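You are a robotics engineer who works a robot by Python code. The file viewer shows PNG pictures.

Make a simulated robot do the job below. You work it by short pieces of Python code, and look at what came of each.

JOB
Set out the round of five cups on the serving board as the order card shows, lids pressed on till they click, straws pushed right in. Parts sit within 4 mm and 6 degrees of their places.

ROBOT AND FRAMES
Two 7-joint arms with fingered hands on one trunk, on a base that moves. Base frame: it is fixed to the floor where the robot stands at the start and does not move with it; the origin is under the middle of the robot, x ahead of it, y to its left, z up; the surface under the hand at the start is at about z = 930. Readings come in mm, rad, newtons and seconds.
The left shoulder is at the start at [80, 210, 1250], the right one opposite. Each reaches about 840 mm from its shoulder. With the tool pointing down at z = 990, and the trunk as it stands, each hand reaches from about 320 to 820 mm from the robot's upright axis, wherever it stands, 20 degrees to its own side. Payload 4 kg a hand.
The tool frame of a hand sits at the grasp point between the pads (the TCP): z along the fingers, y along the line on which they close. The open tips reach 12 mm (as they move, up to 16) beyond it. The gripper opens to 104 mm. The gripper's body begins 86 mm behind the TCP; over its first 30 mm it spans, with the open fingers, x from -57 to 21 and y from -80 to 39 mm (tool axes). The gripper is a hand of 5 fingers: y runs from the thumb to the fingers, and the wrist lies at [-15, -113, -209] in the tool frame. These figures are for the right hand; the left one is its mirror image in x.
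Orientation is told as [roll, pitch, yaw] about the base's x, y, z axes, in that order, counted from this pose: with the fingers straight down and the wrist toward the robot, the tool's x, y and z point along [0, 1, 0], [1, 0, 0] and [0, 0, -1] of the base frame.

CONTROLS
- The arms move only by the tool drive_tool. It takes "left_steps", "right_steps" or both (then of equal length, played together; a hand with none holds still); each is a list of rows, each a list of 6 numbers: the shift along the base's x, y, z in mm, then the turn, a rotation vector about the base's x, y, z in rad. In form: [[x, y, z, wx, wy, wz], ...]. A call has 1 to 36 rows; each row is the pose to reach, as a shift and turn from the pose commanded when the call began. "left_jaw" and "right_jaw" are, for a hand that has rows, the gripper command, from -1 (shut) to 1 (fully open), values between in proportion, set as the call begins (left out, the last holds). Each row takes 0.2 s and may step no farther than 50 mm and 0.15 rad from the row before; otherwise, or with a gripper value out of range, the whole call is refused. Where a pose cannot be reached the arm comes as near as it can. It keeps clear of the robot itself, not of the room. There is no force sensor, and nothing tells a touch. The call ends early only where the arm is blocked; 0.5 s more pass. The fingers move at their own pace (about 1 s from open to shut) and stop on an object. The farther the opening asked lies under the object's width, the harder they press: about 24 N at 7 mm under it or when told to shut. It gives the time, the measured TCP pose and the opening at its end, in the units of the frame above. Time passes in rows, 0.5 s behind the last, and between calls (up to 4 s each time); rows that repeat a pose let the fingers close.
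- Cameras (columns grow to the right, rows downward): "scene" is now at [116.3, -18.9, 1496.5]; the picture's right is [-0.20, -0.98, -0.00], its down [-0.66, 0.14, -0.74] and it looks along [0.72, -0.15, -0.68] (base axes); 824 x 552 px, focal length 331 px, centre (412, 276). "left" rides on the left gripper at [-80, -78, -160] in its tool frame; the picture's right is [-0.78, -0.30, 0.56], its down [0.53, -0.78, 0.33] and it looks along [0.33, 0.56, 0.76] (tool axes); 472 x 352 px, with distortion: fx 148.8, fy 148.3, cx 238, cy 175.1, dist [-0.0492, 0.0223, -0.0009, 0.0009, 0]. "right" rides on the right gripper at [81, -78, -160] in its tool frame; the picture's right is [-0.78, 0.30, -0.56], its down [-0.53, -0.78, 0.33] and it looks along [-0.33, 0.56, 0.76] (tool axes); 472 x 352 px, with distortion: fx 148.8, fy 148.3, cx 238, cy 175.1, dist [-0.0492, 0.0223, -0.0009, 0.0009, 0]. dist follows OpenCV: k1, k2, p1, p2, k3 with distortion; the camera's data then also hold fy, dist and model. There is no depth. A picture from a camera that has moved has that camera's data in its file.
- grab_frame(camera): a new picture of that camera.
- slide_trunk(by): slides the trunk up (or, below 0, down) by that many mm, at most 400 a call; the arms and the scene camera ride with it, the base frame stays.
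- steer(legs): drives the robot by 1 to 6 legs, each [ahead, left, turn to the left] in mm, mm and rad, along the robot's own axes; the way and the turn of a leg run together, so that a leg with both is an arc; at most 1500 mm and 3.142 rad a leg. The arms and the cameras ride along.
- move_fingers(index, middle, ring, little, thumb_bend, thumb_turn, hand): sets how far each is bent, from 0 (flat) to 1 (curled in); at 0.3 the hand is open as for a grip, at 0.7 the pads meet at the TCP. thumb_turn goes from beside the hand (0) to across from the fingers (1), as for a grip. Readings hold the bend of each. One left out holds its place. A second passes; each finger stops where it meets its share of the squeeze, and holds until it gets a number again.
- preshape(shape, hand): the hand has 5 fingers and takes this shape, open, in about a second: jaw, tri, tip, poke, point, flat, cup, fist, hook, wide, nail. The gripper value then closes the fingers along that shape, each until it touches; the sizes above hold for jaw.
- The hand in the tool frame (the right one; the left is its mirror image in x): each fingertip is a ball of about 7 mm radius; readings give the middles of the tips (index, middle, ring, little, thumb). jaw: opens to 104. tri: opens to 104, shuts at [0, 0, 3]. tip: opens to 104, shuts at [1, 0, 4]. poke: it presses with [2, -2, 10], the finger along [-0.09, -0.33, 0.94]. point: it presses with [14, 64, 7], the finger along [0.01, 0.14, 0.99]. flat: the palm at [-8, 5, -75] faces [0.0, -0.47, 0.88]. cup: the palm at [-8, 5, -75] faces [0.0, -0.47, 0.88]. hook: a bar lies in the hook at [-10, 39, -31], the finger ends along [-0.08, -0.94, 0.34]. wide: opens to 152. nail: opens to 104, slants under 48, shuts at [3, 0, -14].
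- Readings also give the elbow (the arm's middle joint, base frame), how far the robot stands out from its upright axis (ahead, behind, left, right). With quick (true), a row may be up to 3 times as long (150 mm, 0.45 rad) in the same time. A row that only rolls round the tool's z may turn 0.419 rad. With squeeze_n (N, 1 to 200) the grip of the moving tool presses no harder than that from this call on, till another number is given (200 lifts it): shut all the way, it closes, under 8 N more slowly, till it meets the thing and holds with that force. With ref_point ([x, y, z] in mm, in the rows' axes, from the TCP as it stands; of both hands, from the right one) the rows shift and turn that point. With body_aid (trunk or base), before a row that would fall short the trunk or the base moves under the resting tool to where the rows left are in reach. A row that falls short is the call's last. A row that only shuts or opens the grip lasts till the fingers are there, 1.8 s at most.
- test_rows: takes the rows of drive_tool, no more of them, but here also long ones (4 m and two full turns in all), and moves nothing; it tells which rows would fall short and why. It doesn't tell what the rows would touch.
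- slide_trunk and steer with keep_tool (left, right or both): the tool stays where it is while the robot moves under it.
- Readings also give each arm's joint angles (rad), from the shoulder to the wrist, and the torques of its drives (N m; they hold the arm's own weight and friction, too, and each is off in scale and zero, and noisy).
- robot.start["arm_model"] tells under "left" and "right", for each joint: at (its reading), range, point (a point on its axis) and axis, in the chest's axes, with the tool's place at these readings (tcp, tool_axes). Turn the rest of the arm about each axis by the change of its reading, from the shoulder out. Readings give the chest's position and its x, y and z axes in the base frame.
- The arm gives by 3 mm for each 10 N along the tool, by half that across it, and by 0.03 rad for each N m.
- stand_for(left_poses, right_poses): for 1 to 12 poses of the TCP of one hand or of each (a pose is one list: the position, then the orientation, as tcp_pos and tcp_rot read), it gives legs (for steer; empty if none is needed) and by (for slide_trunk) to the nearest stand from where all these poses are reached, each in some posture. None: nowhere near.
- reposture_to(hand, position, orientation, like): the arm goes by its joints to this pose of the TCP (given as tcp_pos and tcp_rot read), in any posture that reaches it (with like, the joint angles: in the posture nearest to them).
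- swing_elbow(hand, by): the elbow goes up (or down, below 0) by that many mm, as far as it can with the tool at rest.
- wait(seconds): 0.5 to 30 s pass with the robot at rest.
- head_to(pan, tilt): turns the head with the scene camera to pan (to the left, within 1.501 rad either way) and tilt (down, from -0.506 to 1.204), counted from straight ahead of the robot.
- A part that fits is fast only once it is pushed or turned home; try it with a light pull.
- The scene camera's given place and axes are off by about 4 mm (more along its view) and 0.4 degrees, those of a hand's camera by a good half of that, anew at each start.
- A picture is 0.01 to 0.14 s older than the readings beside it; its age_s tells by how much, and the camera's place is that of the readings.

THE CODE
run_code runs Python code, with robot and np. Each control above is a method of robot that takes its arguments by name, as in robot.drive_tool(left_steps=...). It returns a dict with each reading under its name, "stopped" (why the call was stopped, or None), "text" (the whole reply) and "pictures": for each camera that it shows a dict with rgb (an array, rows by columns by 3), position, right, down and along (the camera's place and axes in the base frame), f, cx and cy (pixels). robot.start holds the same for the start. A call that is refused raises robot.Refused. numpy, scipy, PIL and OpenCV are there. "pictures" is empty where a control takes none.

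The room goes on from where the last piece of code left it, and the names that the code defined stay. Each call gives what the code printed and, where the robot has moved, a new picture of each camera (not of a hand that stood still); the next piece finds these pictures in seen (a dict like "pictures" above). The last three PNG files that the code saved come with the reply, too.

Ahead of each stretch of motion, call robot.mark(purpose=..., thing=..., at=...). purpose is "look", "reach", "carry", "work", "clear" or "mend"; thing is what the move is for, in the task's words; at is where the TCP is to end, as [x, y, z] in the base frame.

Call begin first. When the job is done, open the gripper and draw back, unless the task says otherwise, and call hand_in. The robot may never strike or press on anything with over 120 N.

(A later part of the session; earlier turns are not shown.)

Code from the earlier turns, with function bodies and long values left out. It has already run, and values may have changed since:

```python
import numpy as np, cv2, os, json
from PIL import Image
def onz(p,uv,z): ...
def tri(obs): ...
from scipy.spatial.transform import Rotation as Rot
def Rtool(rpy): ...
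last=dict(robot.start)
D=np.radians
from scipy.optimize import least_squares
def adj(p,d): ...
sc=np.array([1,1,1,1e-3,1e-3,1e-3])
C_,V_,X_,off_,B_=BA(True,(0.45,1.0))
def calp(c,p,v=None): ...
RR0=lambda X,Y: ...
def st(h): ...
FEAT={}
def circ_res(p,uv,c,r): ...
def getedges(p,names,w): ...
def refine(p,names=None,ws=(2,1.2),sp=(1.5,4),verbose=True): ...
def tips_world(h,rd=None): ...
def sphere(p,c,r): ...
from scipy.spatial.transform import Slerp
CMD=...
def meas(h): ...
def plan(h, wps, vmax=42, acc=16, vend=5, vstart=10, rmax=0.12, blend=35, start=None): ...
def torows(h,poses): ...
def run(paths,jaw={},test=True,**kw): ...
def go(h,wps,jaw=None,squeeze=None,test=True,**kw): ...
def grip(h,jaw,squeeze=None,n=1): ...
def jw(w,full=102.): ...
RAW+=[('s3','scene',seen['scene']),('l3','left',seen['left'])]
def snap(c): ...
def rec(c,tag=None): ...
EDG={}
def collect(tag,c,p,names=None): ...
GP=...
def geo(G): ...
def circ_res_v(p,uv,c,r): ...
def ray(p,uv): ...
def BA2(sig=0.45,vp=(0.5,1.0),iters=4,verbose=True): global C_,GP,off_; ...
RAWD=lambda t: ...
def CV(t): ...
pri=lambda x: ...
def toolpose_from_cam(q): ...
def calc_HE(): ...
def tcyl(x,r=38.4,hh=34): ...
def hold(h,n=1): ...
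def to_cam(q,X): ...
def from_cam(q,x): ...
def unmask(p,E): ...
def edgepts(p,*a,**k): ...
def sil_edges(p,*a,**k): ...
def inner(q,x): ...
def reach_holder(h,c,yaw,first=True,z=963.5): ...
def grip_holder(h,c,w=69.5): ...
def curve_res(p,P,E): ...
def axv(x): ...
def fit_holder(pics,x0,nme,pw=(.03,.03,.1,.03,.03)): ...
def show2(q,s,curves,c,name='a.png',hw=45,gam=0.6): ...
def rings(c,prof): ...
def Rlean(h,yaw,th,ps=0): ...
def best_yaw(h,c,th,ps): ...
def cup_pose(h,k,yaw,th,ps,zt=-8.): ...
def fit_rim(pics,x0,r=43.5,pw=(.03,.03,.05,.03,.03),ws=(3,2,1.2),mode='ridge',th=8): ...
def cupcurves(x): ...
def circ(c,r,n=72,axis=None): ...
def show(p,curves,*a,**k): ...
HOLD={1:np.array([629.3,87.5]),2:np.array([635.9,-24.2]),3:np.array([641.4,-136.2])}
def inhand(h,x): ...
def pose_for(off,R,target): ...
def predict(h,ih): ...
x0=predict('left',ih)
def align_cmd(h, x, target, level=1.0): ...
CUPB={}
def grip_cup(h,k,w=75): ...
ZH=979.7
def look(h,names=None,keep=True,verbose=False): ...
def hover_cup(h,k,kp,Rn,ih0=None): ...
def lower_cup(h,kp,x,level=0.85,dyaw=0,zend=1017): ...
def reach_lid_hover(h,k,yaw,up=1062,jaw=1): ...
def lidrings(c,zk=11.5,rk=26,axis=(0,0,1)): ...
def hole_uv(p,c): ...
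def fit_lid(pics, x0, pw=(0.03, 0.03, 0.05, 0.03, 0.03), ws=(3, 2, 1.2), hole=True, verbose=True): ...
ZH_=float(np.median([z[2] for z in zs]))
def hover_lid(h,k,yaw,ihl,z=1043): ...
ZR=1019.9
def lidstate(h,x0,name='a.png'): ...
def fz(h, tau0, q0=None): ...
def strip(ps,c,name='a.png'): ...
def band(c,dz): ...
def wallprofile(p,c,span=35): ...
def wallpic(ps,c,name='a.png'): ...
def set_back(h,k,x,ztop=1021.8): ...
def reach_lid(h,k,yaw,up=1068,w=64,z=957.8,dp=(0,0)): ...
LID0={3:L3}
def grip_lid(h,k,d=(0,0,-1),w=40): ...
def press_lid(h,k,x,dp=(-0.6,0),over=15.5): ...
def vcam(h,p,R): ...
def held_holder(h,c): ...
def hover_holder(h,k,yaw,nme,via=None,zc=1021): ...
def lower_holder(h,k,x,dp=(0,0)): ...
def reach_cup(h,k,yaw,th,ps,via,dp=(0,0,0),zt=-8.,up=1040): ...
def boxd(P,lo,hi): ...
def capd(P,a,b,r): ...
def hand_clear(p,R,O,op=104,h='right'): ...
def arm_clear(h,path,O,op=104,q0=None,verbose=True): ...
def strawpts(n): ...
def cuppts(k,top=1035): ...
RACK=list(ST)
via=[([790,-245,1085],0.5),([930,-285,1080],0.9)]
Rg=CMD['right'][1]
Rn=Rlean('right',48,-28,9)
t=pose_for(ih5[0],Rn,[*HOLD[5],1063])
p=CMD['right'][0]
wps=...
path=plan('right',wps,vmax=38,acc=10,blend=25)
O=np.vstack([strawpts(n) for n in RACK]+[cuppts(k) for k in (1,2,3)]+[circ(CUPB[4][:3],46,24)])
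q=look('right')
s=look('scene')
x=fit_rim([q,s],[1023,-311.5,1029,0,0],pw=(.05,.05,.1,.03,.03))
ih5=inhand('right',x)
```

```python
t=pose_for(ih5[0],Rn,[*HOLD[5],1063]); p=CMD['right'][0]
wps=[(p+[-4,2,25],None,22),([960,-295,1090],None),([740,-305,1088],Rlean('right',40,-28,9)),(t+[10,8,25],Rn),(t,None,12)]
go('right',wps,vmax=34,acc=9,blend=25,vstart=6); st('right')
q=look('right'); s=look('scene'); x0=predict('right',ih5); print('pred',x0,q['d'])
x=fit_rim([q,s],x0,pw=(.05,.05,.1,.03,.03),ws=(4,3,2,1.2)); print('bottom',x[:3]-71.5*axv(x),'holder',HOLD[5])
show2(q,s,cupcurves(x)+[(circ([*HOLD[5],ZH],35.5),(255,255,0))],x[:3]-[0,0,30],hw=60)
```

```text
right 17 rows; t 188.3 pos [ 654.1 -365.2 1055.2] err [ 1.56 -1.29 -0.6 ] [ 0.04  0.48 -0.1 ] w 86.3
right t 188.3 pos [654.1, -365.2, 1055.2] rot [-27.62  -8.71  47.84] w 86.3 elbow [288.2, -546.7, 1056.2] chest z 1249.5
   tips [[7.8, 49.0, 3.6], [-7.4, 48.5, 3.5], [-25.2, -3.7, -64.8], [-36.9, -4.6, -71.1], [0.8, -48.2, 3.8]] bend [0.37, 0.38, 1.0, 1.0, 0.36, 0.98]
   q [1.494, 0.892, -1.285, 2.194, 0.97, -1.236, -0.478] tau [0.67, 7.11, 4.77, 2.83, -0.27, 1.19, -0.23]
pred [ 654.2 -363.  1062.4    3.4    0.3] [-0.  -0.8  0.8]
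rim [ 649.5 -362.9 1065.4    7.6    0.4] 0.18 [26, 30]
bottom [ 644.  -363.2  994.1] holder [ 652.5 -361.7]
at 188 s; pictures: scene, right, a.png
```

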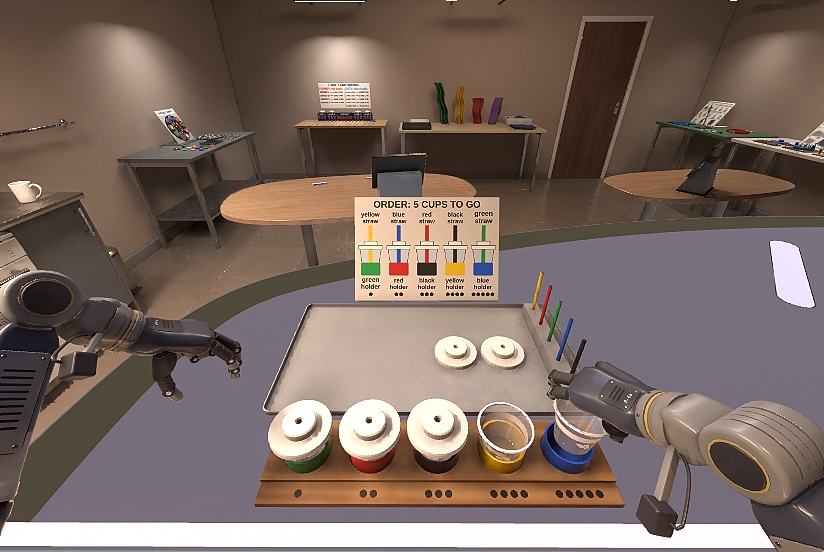

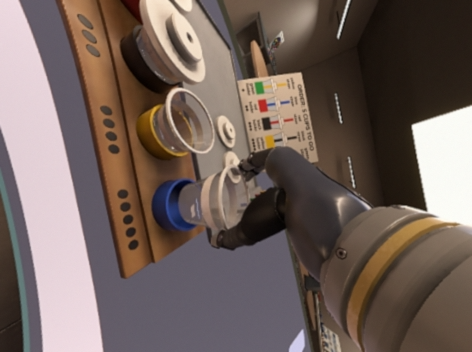

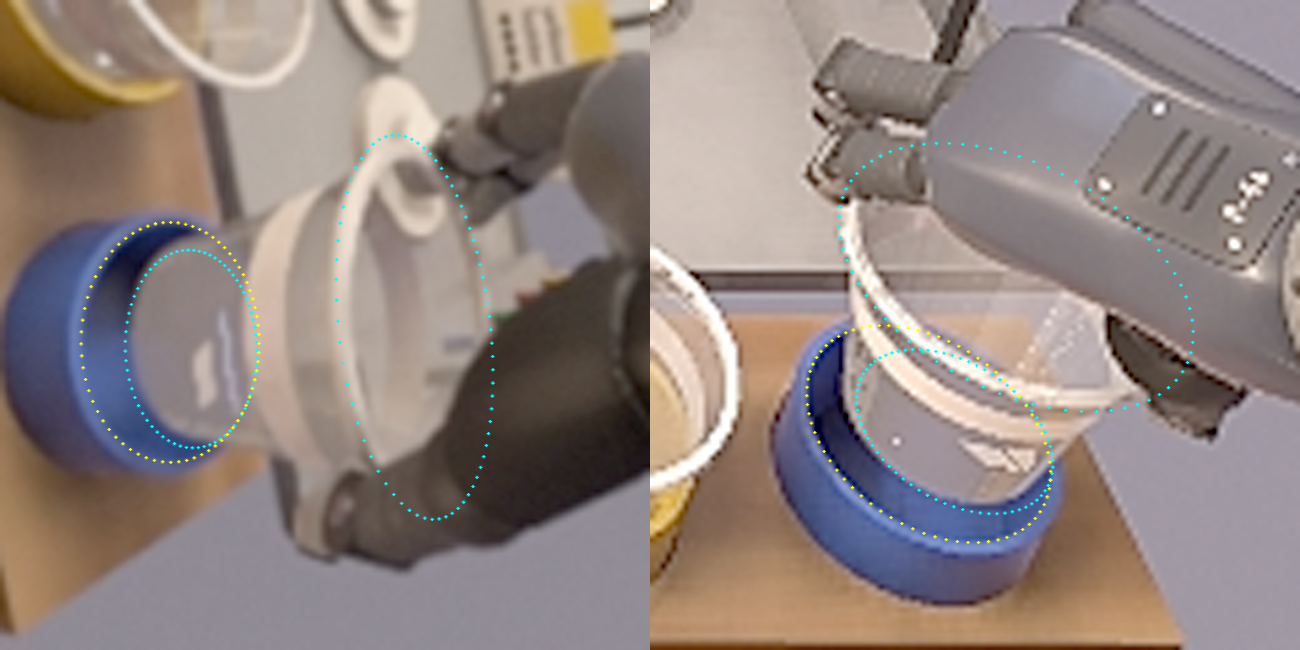

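```python
x=lower_cup('right',5,np.array([650.3,-362.7,1064.5,5.5,-3.5]),0.8,0,zend=1018.3)
```

```text
right 5 rows; t 189.8 pos [ 657.1 -365.1 1009.7] err [ 1.94 -1.93 -0.04] [ 0.31  0.31 -0.16] w 86.6
right t 189.8 pos [657.1, -365.1, 1009.7] rot [-30.54  -9.51  48.24] w 86.6 elbow [255.9, -517.8, 1024.7] chest z 1249.6
   tips [[8.4, 48.2, 4.7], [-9.1, 48.6, 5.0], [-25.2, -3.7, -64.8], [-36.9, -4.6, -71.1], [0.0, -49.4, 4.6]] bend [0.38, 0.39, 1.0, 1.0, 0.37, 0.98]
   q [1.641, 0.728, -1.499, 2.183, 0.806, -1.105, -0.613] tau [0.32, 5.11, 3.73, 2.77, -0.13, 0.78, -0.14]
rim [ 654.9 -362.9 1019.4    0.3    2.8] 0.12 [33, 20]
bottom [ 654.7 -364.8  947.9] [ 652.5 -361.7]
at 190 s; pictures: scene, right, a.png
```

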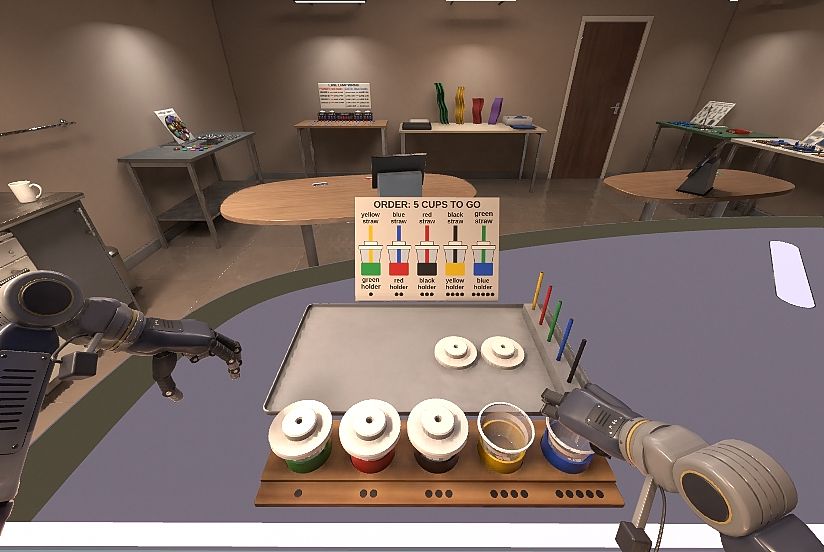

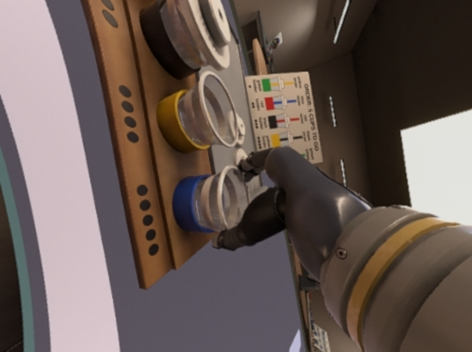

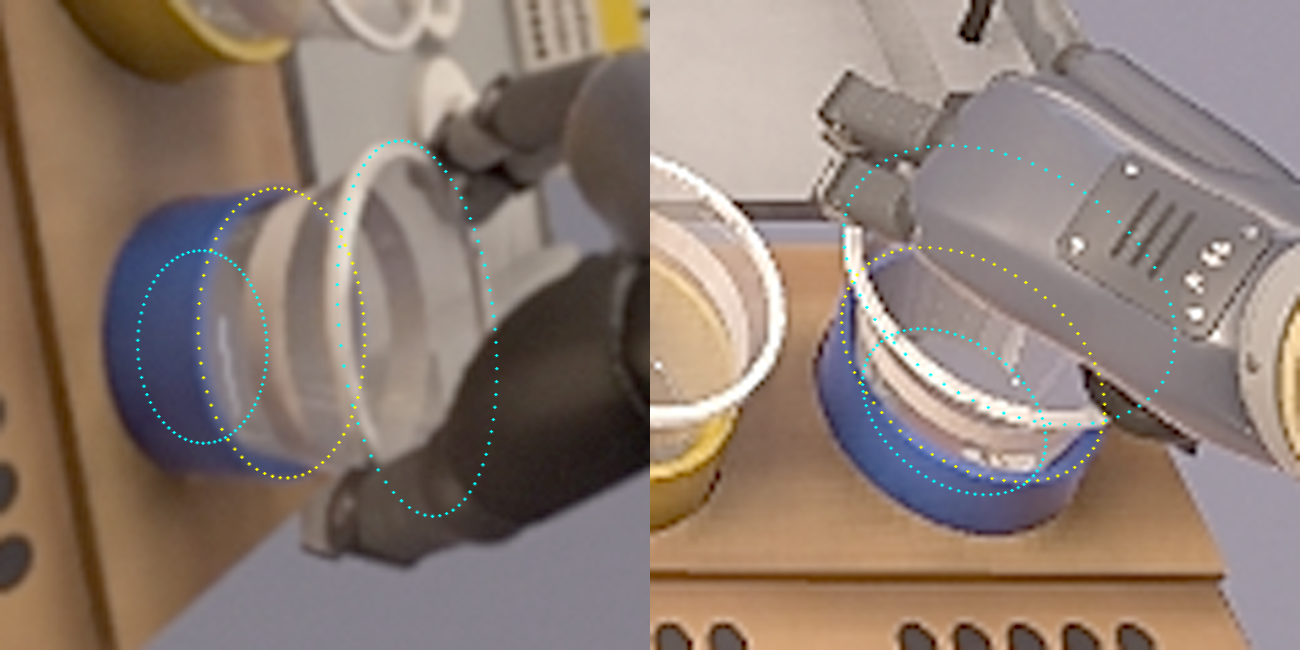

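```python
import inspect
def calib_mount(c):
    # mount of one camera with the scene model held fixed
    vs=[v for v in EDG if EDG[v][0]==c]; seenp=[]; use=[]
    for v in vs:
        pp=EDG[v][1]['position']
        if all(np.linalg.norm(pp-z)>4 for z in seenp): seenp.append(pp); use.append(v)
    g=geo(GP); ds=[]; Hs=[]
    for v in use:
        _,p,E=EDG[v]; p=calp(c,p); nm=list(E); uv=np.vstack([E[n] for n in nm]); ix=np.concatenate([[i]*len(E[n]) for i,n in enumerate(nm)])
        cc=np.array([g[n][0] for n in nm])[ix]; rr=np.array([g[n][1] for n in nm])[ix]
        s_=least_squares(lambda d:np.r_[circ_res_v(adj(p,d*sc),uv,cc,rr),d*0.01],np.zeros(6),loss='cauchy',f_scale=0.3)
        Cv=np.linalg.inv(s_.jac.T@s_.jac)*0.5**2+np.diag([.6**2]*3+[1.0]*3); ds.append(s_.x); Hs.append(np.linalg.inv(Cv))
    H=sum(Hs); d=np.linalg.solve(H,sum(h@x for h,x in zip(Hs,ds))); print(c,len(use),d,np.sqrt(np.diag(np.linalg.inv(H)))); C_[c]=C_[c]+d*sc
calib_mount('right'); calc_HE()
c=FEAT['L4']['c']; Rn=Rtool([0,0,D(8)]); p,Rc=CMD['right']; sl=Slerp([0,1],Rot.from_matrix(np.array([Rc,Rn])))
path=plan('right',[([p[0],p[1],1062],None),([740,-270,1075],sl(0.5).as_matrix()),([c[0]-10,c[1],1040],Rn),([c[0],c[1],990],None,25)],blend=25)
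arm_clear('right',path[3:],np.vstack([strawpts(n) for n in RACK]+[cuppts(k) for k in (1,2,3)]+[circ(CUPB[4][:3],46,24)]))
robot.mark(purpose='reach',thing='lid 4',at=[float(c[0]),float(c[1]),957.5])
run({'right':hold('right')+path},{'right':1})
s=look('scene')
for k in (4,5): CUPB[k]=fit_rim([s],[*HOLD[k],ZR,0,0],pw=(.03,.03,3,.5,.5))
LID0[4]=FEAT.pop('L4')['c']
def down_to_lid(h,k,z=957.3):
    c=LID0[k]; e=(meas(h)[0]-CMD[h][0])*0.5
    go(h,[([c[0]-e[0],c[1]-e[1],z],None)],jaw=jw(64),vmax=9,vstart=4,acc=3,vend=3)
    q=look(h); s=look('scene'); print('tcp by cam',toolpose_from_cam(q)[0],'lid',c,len(q['E']))
    x=fit_lid([q,s],[*c,0,0],pw=(.05,.05,1,.5,.5)); print('in tool',inhand(h,x)[0])
    show2(q,s,[sphere(q,t,7) for t in tips_world(h)[[0,1,4]]]+lidrings(x[:3]),c,hw=35); return q,s
q,s=down_to_lid('right',4)
```

```text
right 11 [ 1.  -0.  -0.2  0.2 -0.5 -0. ] [0.2 0.2 0.2 0.4 0.5 0.4]
left 57 [ -81.5  -79.9 -158.4] [ -80.6  -80.4 -157.5]
right 19 [  77.6  -77.1 -161.4] [  76.7  -77.2 -162.6]
hand clearance (np.float64(35.2), 'thumb', 2, [744.0, -269.0, 1073.0]) forearm (np.float64(91.2), 9, [544.0, -392.0, 1132.0]) end q [0.26, 1.2, -1.03, 0.96, 0.67, -1.17, 0.47]
right 14 rows; t 194.0 pos [ 891.9 -184.3  990. ] err [2.24 2.2  0.  ] [0.36 0.34 0.13] w 95.8
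rim [ 649.7 -248.8 1019.9    0.7   -0.4] 0.09 [69]
rim [ 654.2 -361.3 1019.9    1.1   -0. ] 0.14 [46]
right 5 rows; t 196.5 pos [ 889.7 -188.4  957.3] err [ 1.15 -0.8   0.  ] [0.36 0.34 0.13] w 65.3
  (unrefined right 1 [-1.2  0.5 -0.9] [ 0.2  0.4 -0.3] )
tcp by cam [ 890.6 -189.7  956.4] lid [ 889.7 -186.5  945.8] 0
lid [ 892.3 -187.1  943.1   -1.5    0.6] 0.13 [37, 67] [array([-0. ,  0.2])]
in tool [ 0.9  2.8 14.2]
at 197 s; pictures: scene, right, a.png
```

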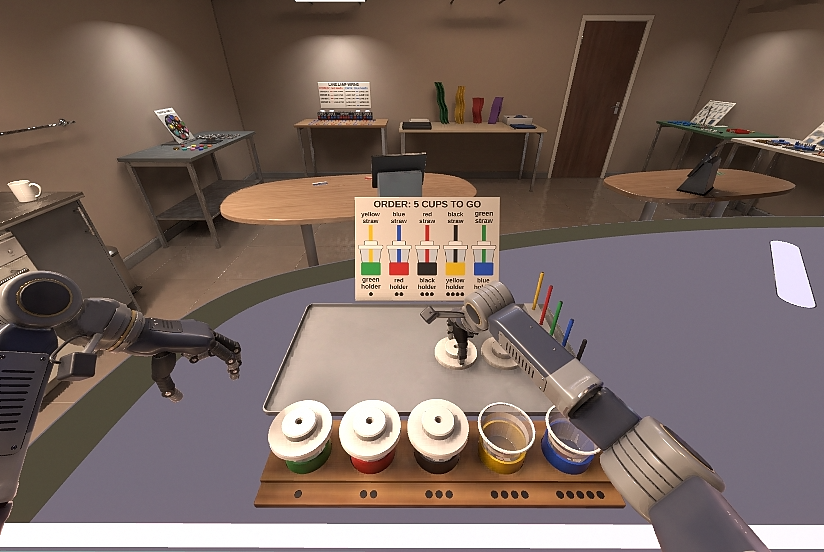

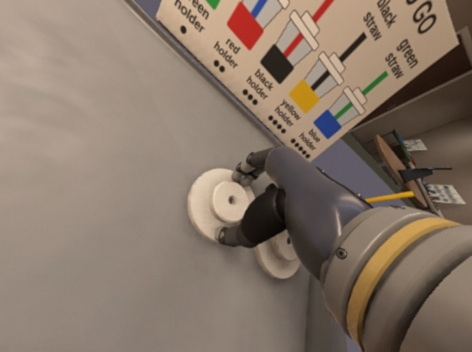

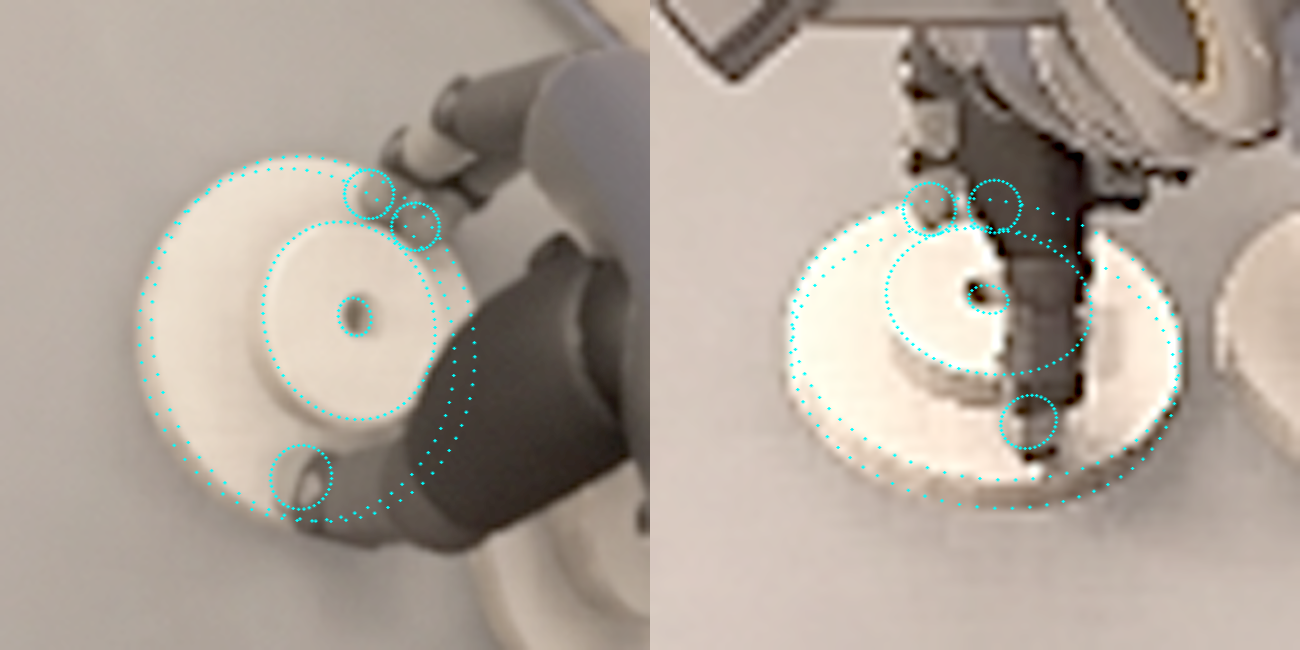

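```python
def grip_lid(h,k,d=(0,0,-1),w=40):
    run({h:[(CMD[h][0]+d,CMD[h][1])]*2},{h:jw(w)},squeeze_n=14); st(h)
    q=look(h); s=look('scene'); x=fit_lid([q,s],[*LID0[k],0,0],pw=(.05,.05,4,1,1)); i=inhand(h,x); print('in tool',i)
    tp=np.array(last[h+'_fingertips']); gap=(tp[0,1]+tp[1,1])/2-tp[4,1]
    show2(q,s,lidrings(x[:3],axis=axv(x)),x[:3],'b.png',hw=35)
    if not(58<gap<66) or abs(i[0][0])>3.5 or i[0][2]>14: raise RuntimeError('grip %.1f'%gap)
    return i
ihl=grip_lid('right',4,(-0.2,1.8,-0.6))
q,s,x=hover_lid('right',4,8,ihl); print(CUPB[4],len(q['E']),q['d'])
CUPB[5]=fit_rim([q,s],[*CUPB[5][:3],0,0],pw=(.03,.03,1,.5,.5),ws=(2,1.2))
```

```text
right 2 rows; t 197.4 pos [ 889.5 -185.3  956.7] err [1.15 0.5  0.  ] [0.36 0.34 0.13] w 46.7
right t 197.4 pos [889.5, -185.3, 956.7] rot [0.4  0.29 8.14] w 46.7 elbow [535.1, -394.1, 1112.2] chest z 1250.2
   tips [[9.5, 32.1, 3.4], [-8.8, 30.7, 3.2], [-25.0, -6.4, -57.8], [-36.0, -7.1, -63.8], [0.0, -30.0, 3.3]] bend [0.51, 0.52, 0.97, 0.98, 0.53, 1.0]
   q [0.253, 1.131, -1.009, 0.946, 0.614, -1.124, 0.466] tau [1.35, 14.17, 4.81, 4.33, -0.4, 0.79, -0.19]
  (unrefined right 1 [-0.2  0.5 -0.5] [0.4 0.2 0. ] )
lid [ 891.4 -184.8  944.4    0.2    0.2] 0.13 [36, 71] [array([0.2, 0.2])]
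in tool (array([ 0.1,  2. , 12.3]), array([ 0., -0., -1.]))
right 14 rows; t 200.6 pos [ 648.  -249.  1054.2] err [ 0.22  0.21 -1.11] [0.15 0.14 0.02] w 44.5
right t 200.6 pos [648.0, -249.0, 1054.2] rot [0.17 0.11 8.02] w 44.5 elbow [442.7, -491.4, 1070.1] chest z 1250.7
   tips [[8.7, 28.5, 4.4], [-8.9, 27.4, 2.6], [-24.6, -4.6, -66.3], [-37.0, -5.9, -69.4], [1.0, -30.2, 3.1]] bend [0.53, 0.54, 1.0, 1.0, 0.54, 1.0]
   q [0.773, 0.949, -1.066, 2.114, 0.656, -1.805, 0.7] tau [0.83, 8.89, 4.96, 2.02, -0.59, 0.58, -0.14]
pred [ 649.9 -248.6 1041.9   -0.2    0.6]
lid [ 644.4 -244.7 1047.     5.     4.7] 0.18 [22, 39] [array([-0.1,  0.5])]
[ 649.7 -248.8 1019.9    0.7   -0.4] 15 [-0.2 -0.3 -0.6]
rim [ 654.4 -361.3 1019.9   -0.5   -0.2] 0.12 [34, 42]
at 201 s; pictures: scene, right, b.png, a.png
```

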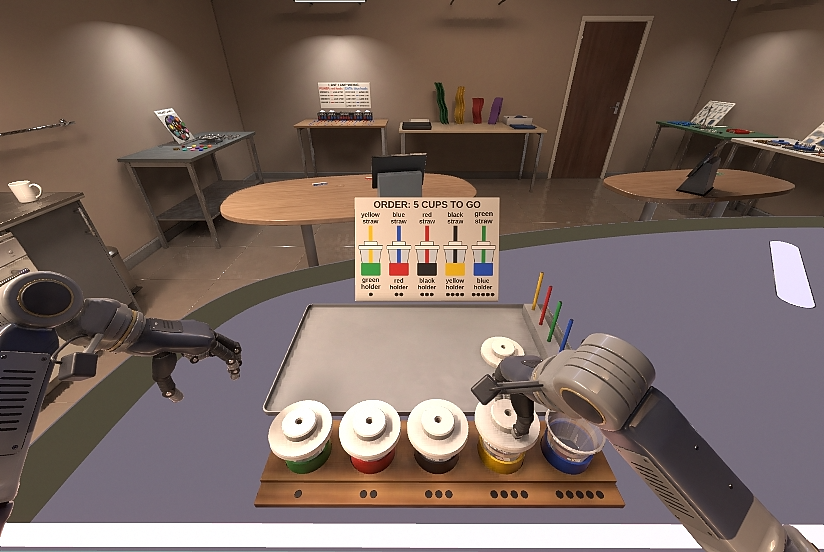

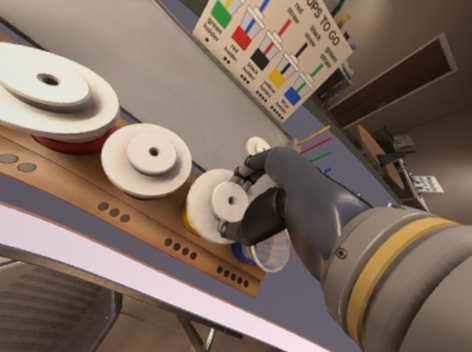

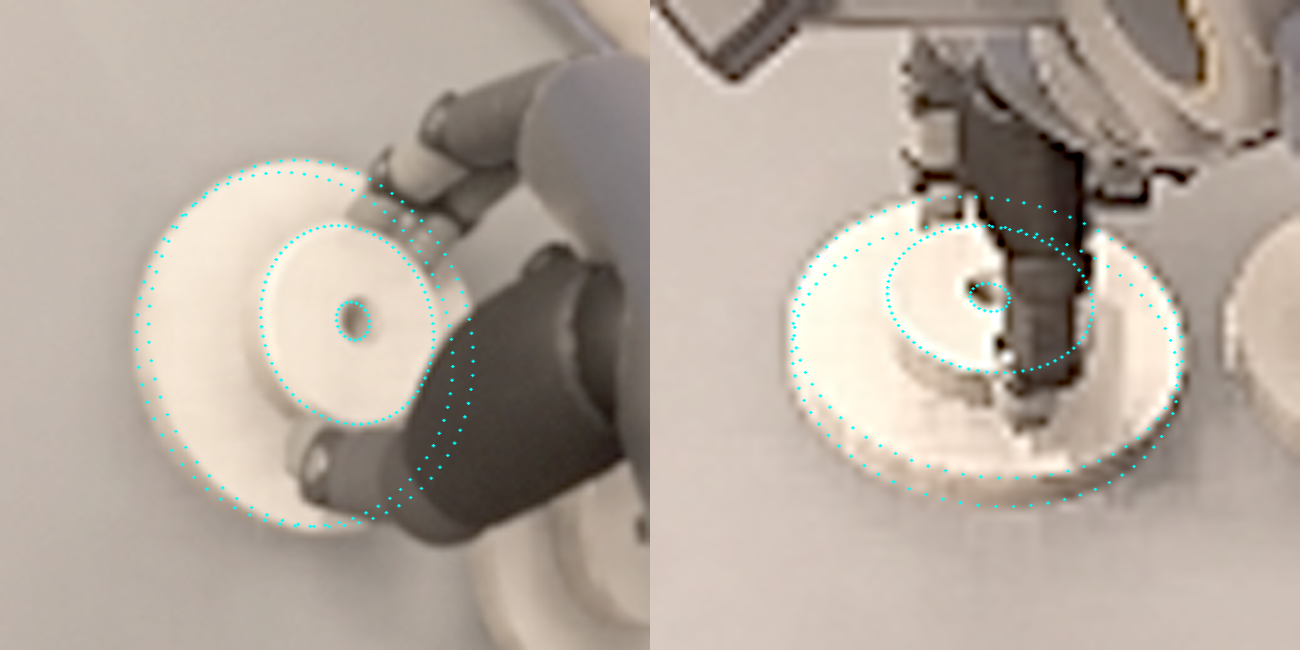

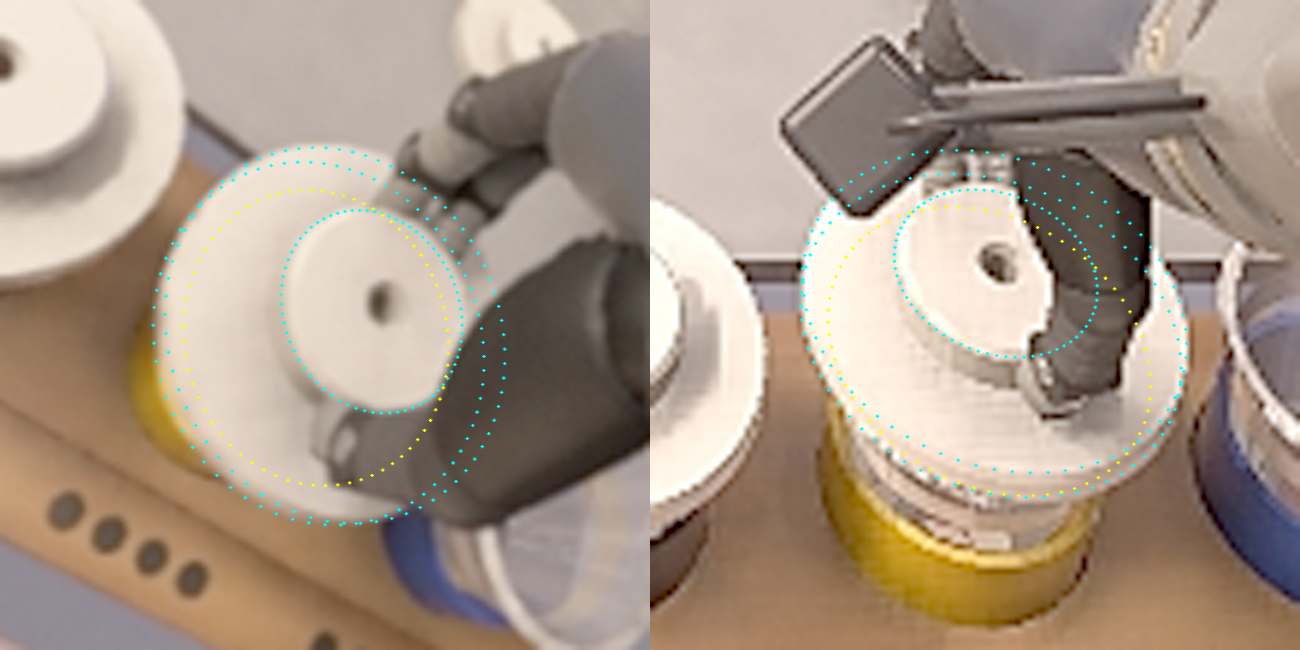

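```python
rt=[t for t,c,p in RAW if c=='right']; qg=CV(rt[-2]); print(rt[-2:])
c=np.array([*LID0[4][:2],945.8])
ug=hole_uv(qg,c+[1,1,12.6]); uh=hole_uv(q,np.array([648,-248,1055])); us=hole_uv(s,np.array([648,-248,1055]))
print(ug,uh,us,tri([(q,uh),(s,us)]))
hg=onz(qg,ug,945.8+ZH_)[0]; print('hole at grasp',hg,'-> now',from_cam(q,to_cam(qg,hg)),'tcp by cam',toolpose_from_cam(qg)[0],toolpose_from_cam(q)[0])
for z in (1054,1056,1058): print(z,onz(q,uh,z),onz(s,us,z))
a=show(qg,[],(180,160,280,255),6,None); b=show(q,[],(180,160,280,255),6,None)
Image.fromarray(np.hstack([a,b])).save('a.png')
x1=np.r_[from_cam(q,to_cam(qg,hg-[0,0,ZH_])),0,0]
show2(q,s,lidrings(x1[:3]),x1[:3],'b.png',hw=45)
```

```text
['r155', 'r157']
[231.4 199.3] [230.6 200.1] [507.1 412.4] (array([ 647. , -244.9, 1057.5]), [array([0.2, 0. ]), array([-0.1,  0.1])])
hole at grasp [ 890.7 -183.9  958.4] -> now [ 648.8 -245.4 1057. ] tcp by cam [ 889.7 -187.3  956.3] [ 647.8 -248.8 1054.9]
1054 [[ 648.7 -246.  1054. ]] [[ 649.7 -246.2 1054. ]]
1056 [[ 647.6 -245.3 1056. ]] [[ 648.3 -245.6 1056. ]]
1058 [[ 646.6 -244.5 1058. ]] [[ 646.8 -245.  1058. ]]
at 201 s; pictures: a.png, b.png
```

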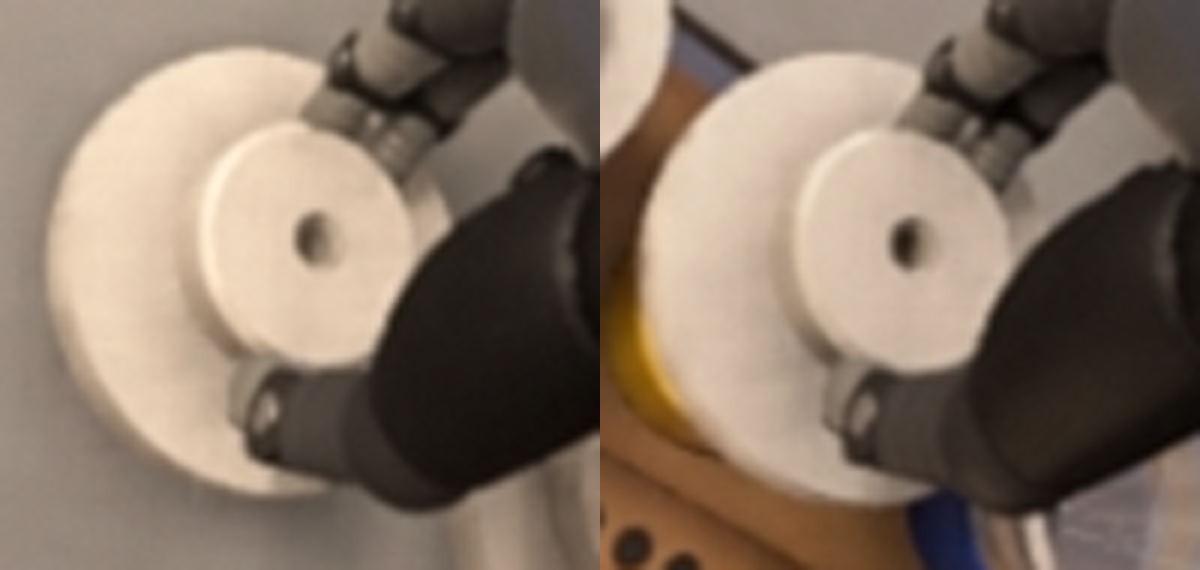

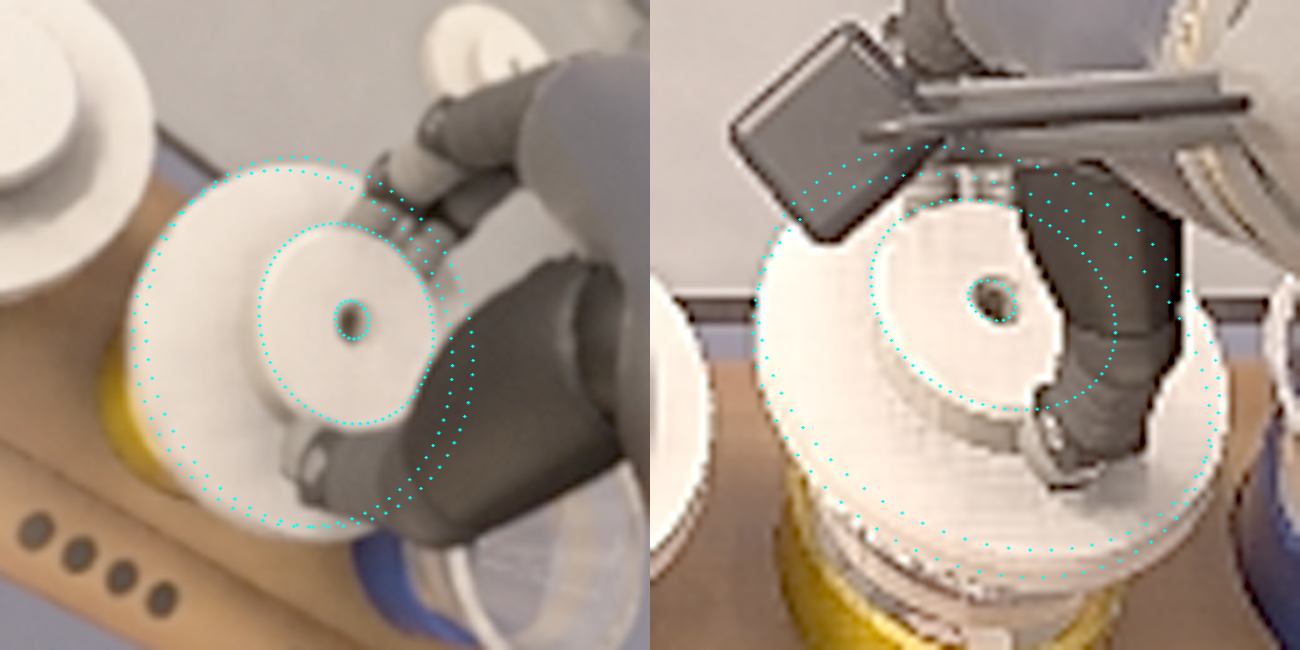

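```python
import inspect
print(st('right'))
```

```text
right t 200.6 pos [648.0, -249.0, 1054.2] rot [0.17 0.11 8.02] w 44.5 elbow [442.7, -491.4, 1070.1] chest z 1250.7
   tips [[8.7, 28.5, 4.4], [-8.9, 27.4, 2.6], [-24.6, -4.6, -66.3], [-37.0, -5.9, -69.4], [1.0, -30.2, 3.1]] bend [0.53, 0.54, 1.0, 1.0, 0.54, 1.0]
   q [0.773, 0.949, -1.066, 2.114, 0.656, -1.805, 0.7] tau [0.83, 8.89, 4.96, 2.02, -0.59, 0.58, -0.14]
None
at 201 s; pictures: none, as the robot has not moved
```

```python
q=look('right'); s=look('scene'); l=look('left')
x4=np.array([647.5,-246,1044.4,0,0])
show2(q,s,lidrings(x4[:3],axis=axv(x4))[:3]+[(circ(CUPB[4][:3],43.5),(255,255,0))],x4[:3]-[0,0,15],hw=55)
from PIL import Image
Image.fromarray(s['rgb']).resize((1648,1104),Image.LANCZOS).save('b.png')
```

```text
at 201 s; pictures: a.png, b.png
```

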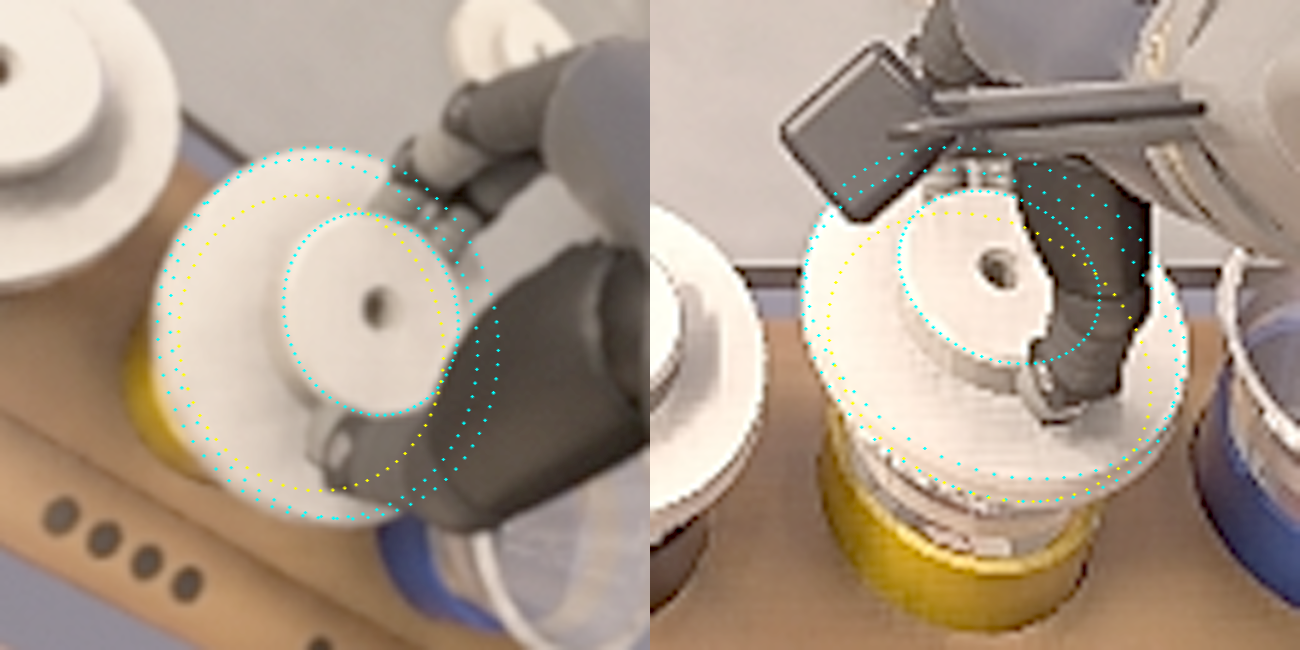

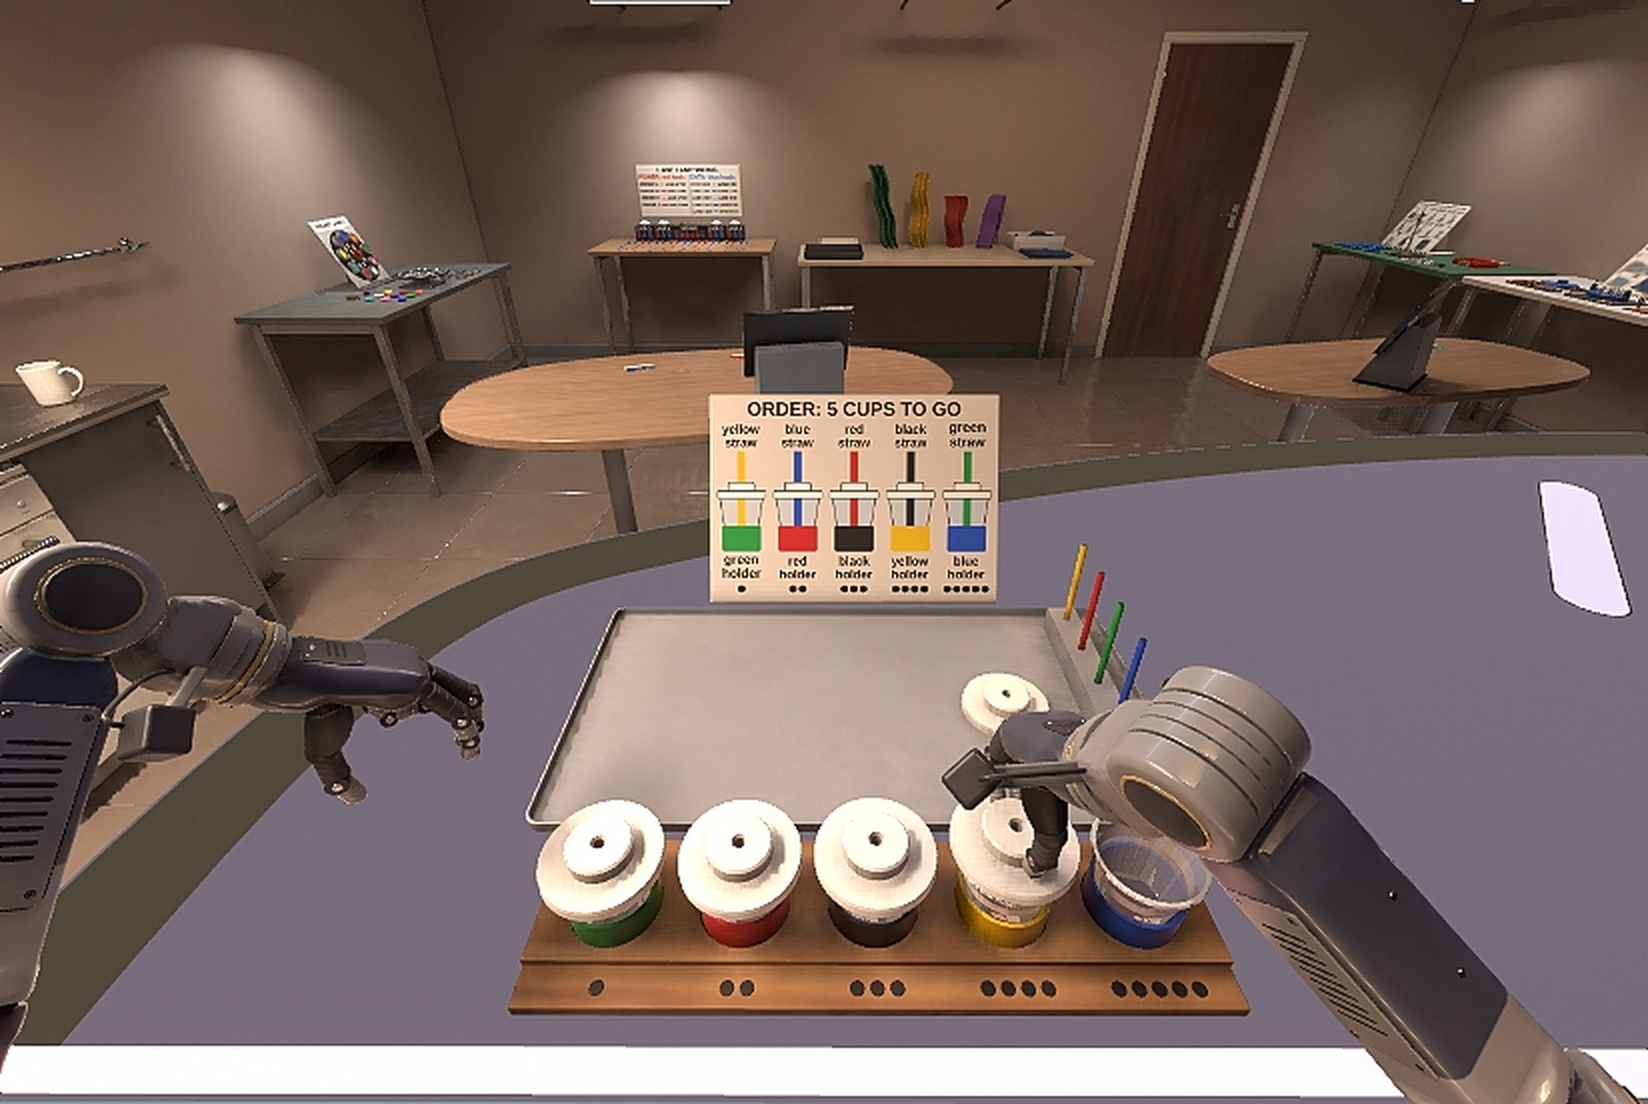

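```python
x=press_lid('right',4,np.array([647.5,-246,1044.4,0,0]),dp=(-0.2,0))
```

```text
right 9 rows; t 202.7 pos [ 649.4 -251.  1032.8] err [ 1.1   1.04 14.39] [ 0.72 -0.59 -0.09] w 44.6
lid [ 646.2 -247.7 1023.9   -0.4    4.2] 0.13 [23, 42] [array([0. , 0.5])]
   tcp cam [ 648.6 -251.  1031.6] cmd [ 648.3 -252.  1018.4] tips [[8.7, 28.5, 4.4], [-8.9, 27.4, 2.6]] [-0.1, -31.3, 2.9] tau [0.55, 1.31, -3.49, -3.14, 1.34, -2.58, -0.62]
F [ -1.3   0.2 -30.3]
Traceback (most recent call last):
  File "code92", line 1, in <module>
    x=press_lid('right',4,np.array([647.5,-246,1044.4,0,0]),dp=(-0.2,0))
  File "code67", line 8, in press_lid
    if x[2]>1024.6 or np.hypot(*x[3:])>3.5 or F[2]>-17: raise RuntimeError('lid not home')
                                                        ^^^^^^^^^^^^^^^^^^^^^^^^^^^^^^^^^^
RuntimeError: lid not home
at 203 s; pictures: scene, right, b.png
```

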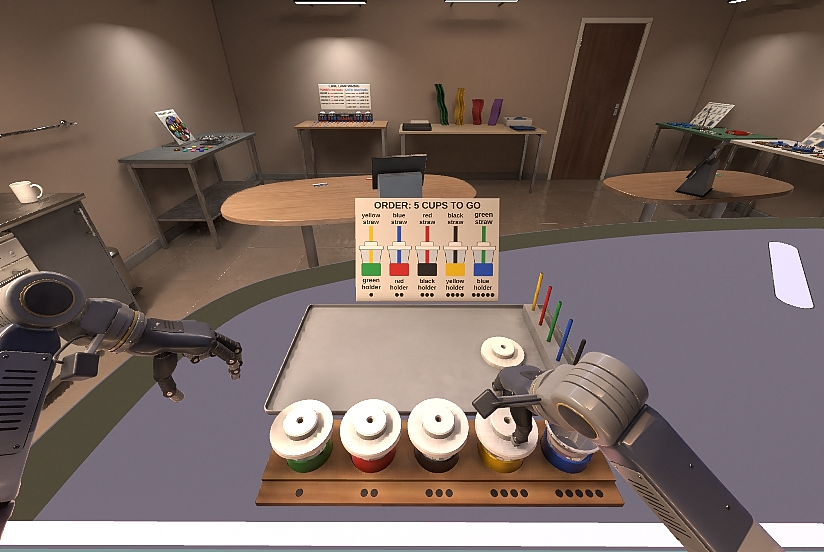

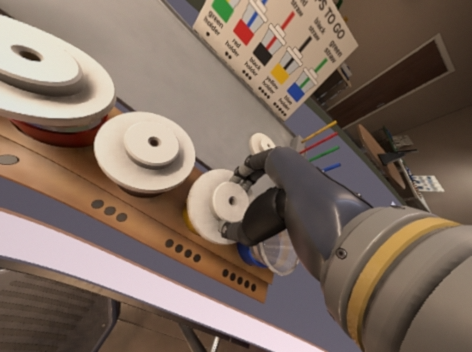

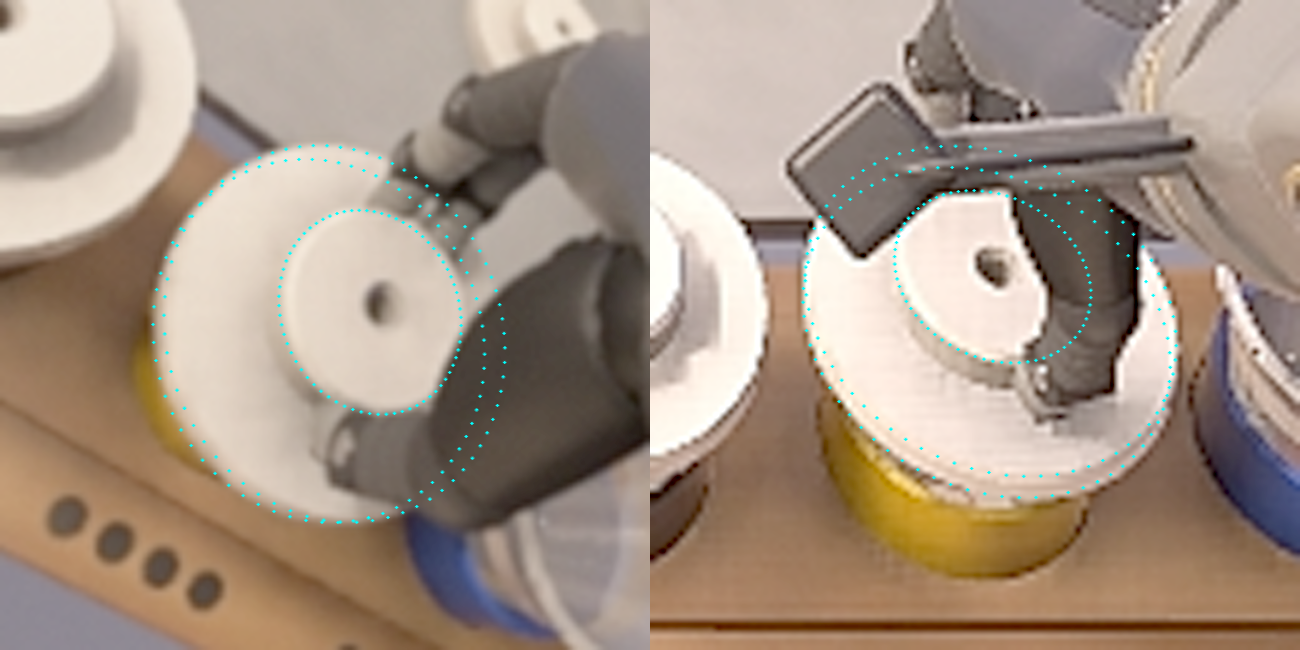

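```python
h='right';k=4
sh_=s
t1=CMD[h][0]+[1.5,0,0]; zc=meas(h)[0][2]
go(h,[([t1[0],t1[1]+0.8,zc+8.5],None)],vmax=9,vstart=6,vend=3)
x=lidstate(h,np.array([647.5,-249,1031,0,0]),'b.png'); sr=refine(calp('scene',RAW[-1][2]),verbose=False)
wallpic([sh_,sr],CUPB[k]); strip([sh_,sr],np.array([*CUPB[k][:2],1000]),'c.png')
```

```text
right 3 rows; t 203.8 pos [ 649.  -250.8 1040.8] err [-0.8   0.44 -0.5 ] [0.21 0.15 0.02] w 43.2
lid [ 647.5 -248.  1031.7    0.6    4.4] 0.13 [20, 46] [array([-0. ,  0.4])]
   tcp cam [ 649.2 -251.3 1041. ] cmd [ 649.8 -251.2 1041.3] tips [[8.7, 28.5, 4.4], [-9.4, 28.6, 4.0]] [-0.1, -31.3, 2.9] tau [0.63, 8.74, 4.75, 2.24, -0.63, 0.84, -0.22]
at 204 s; pictures: scene, right, b.png, a.png, c.png
```

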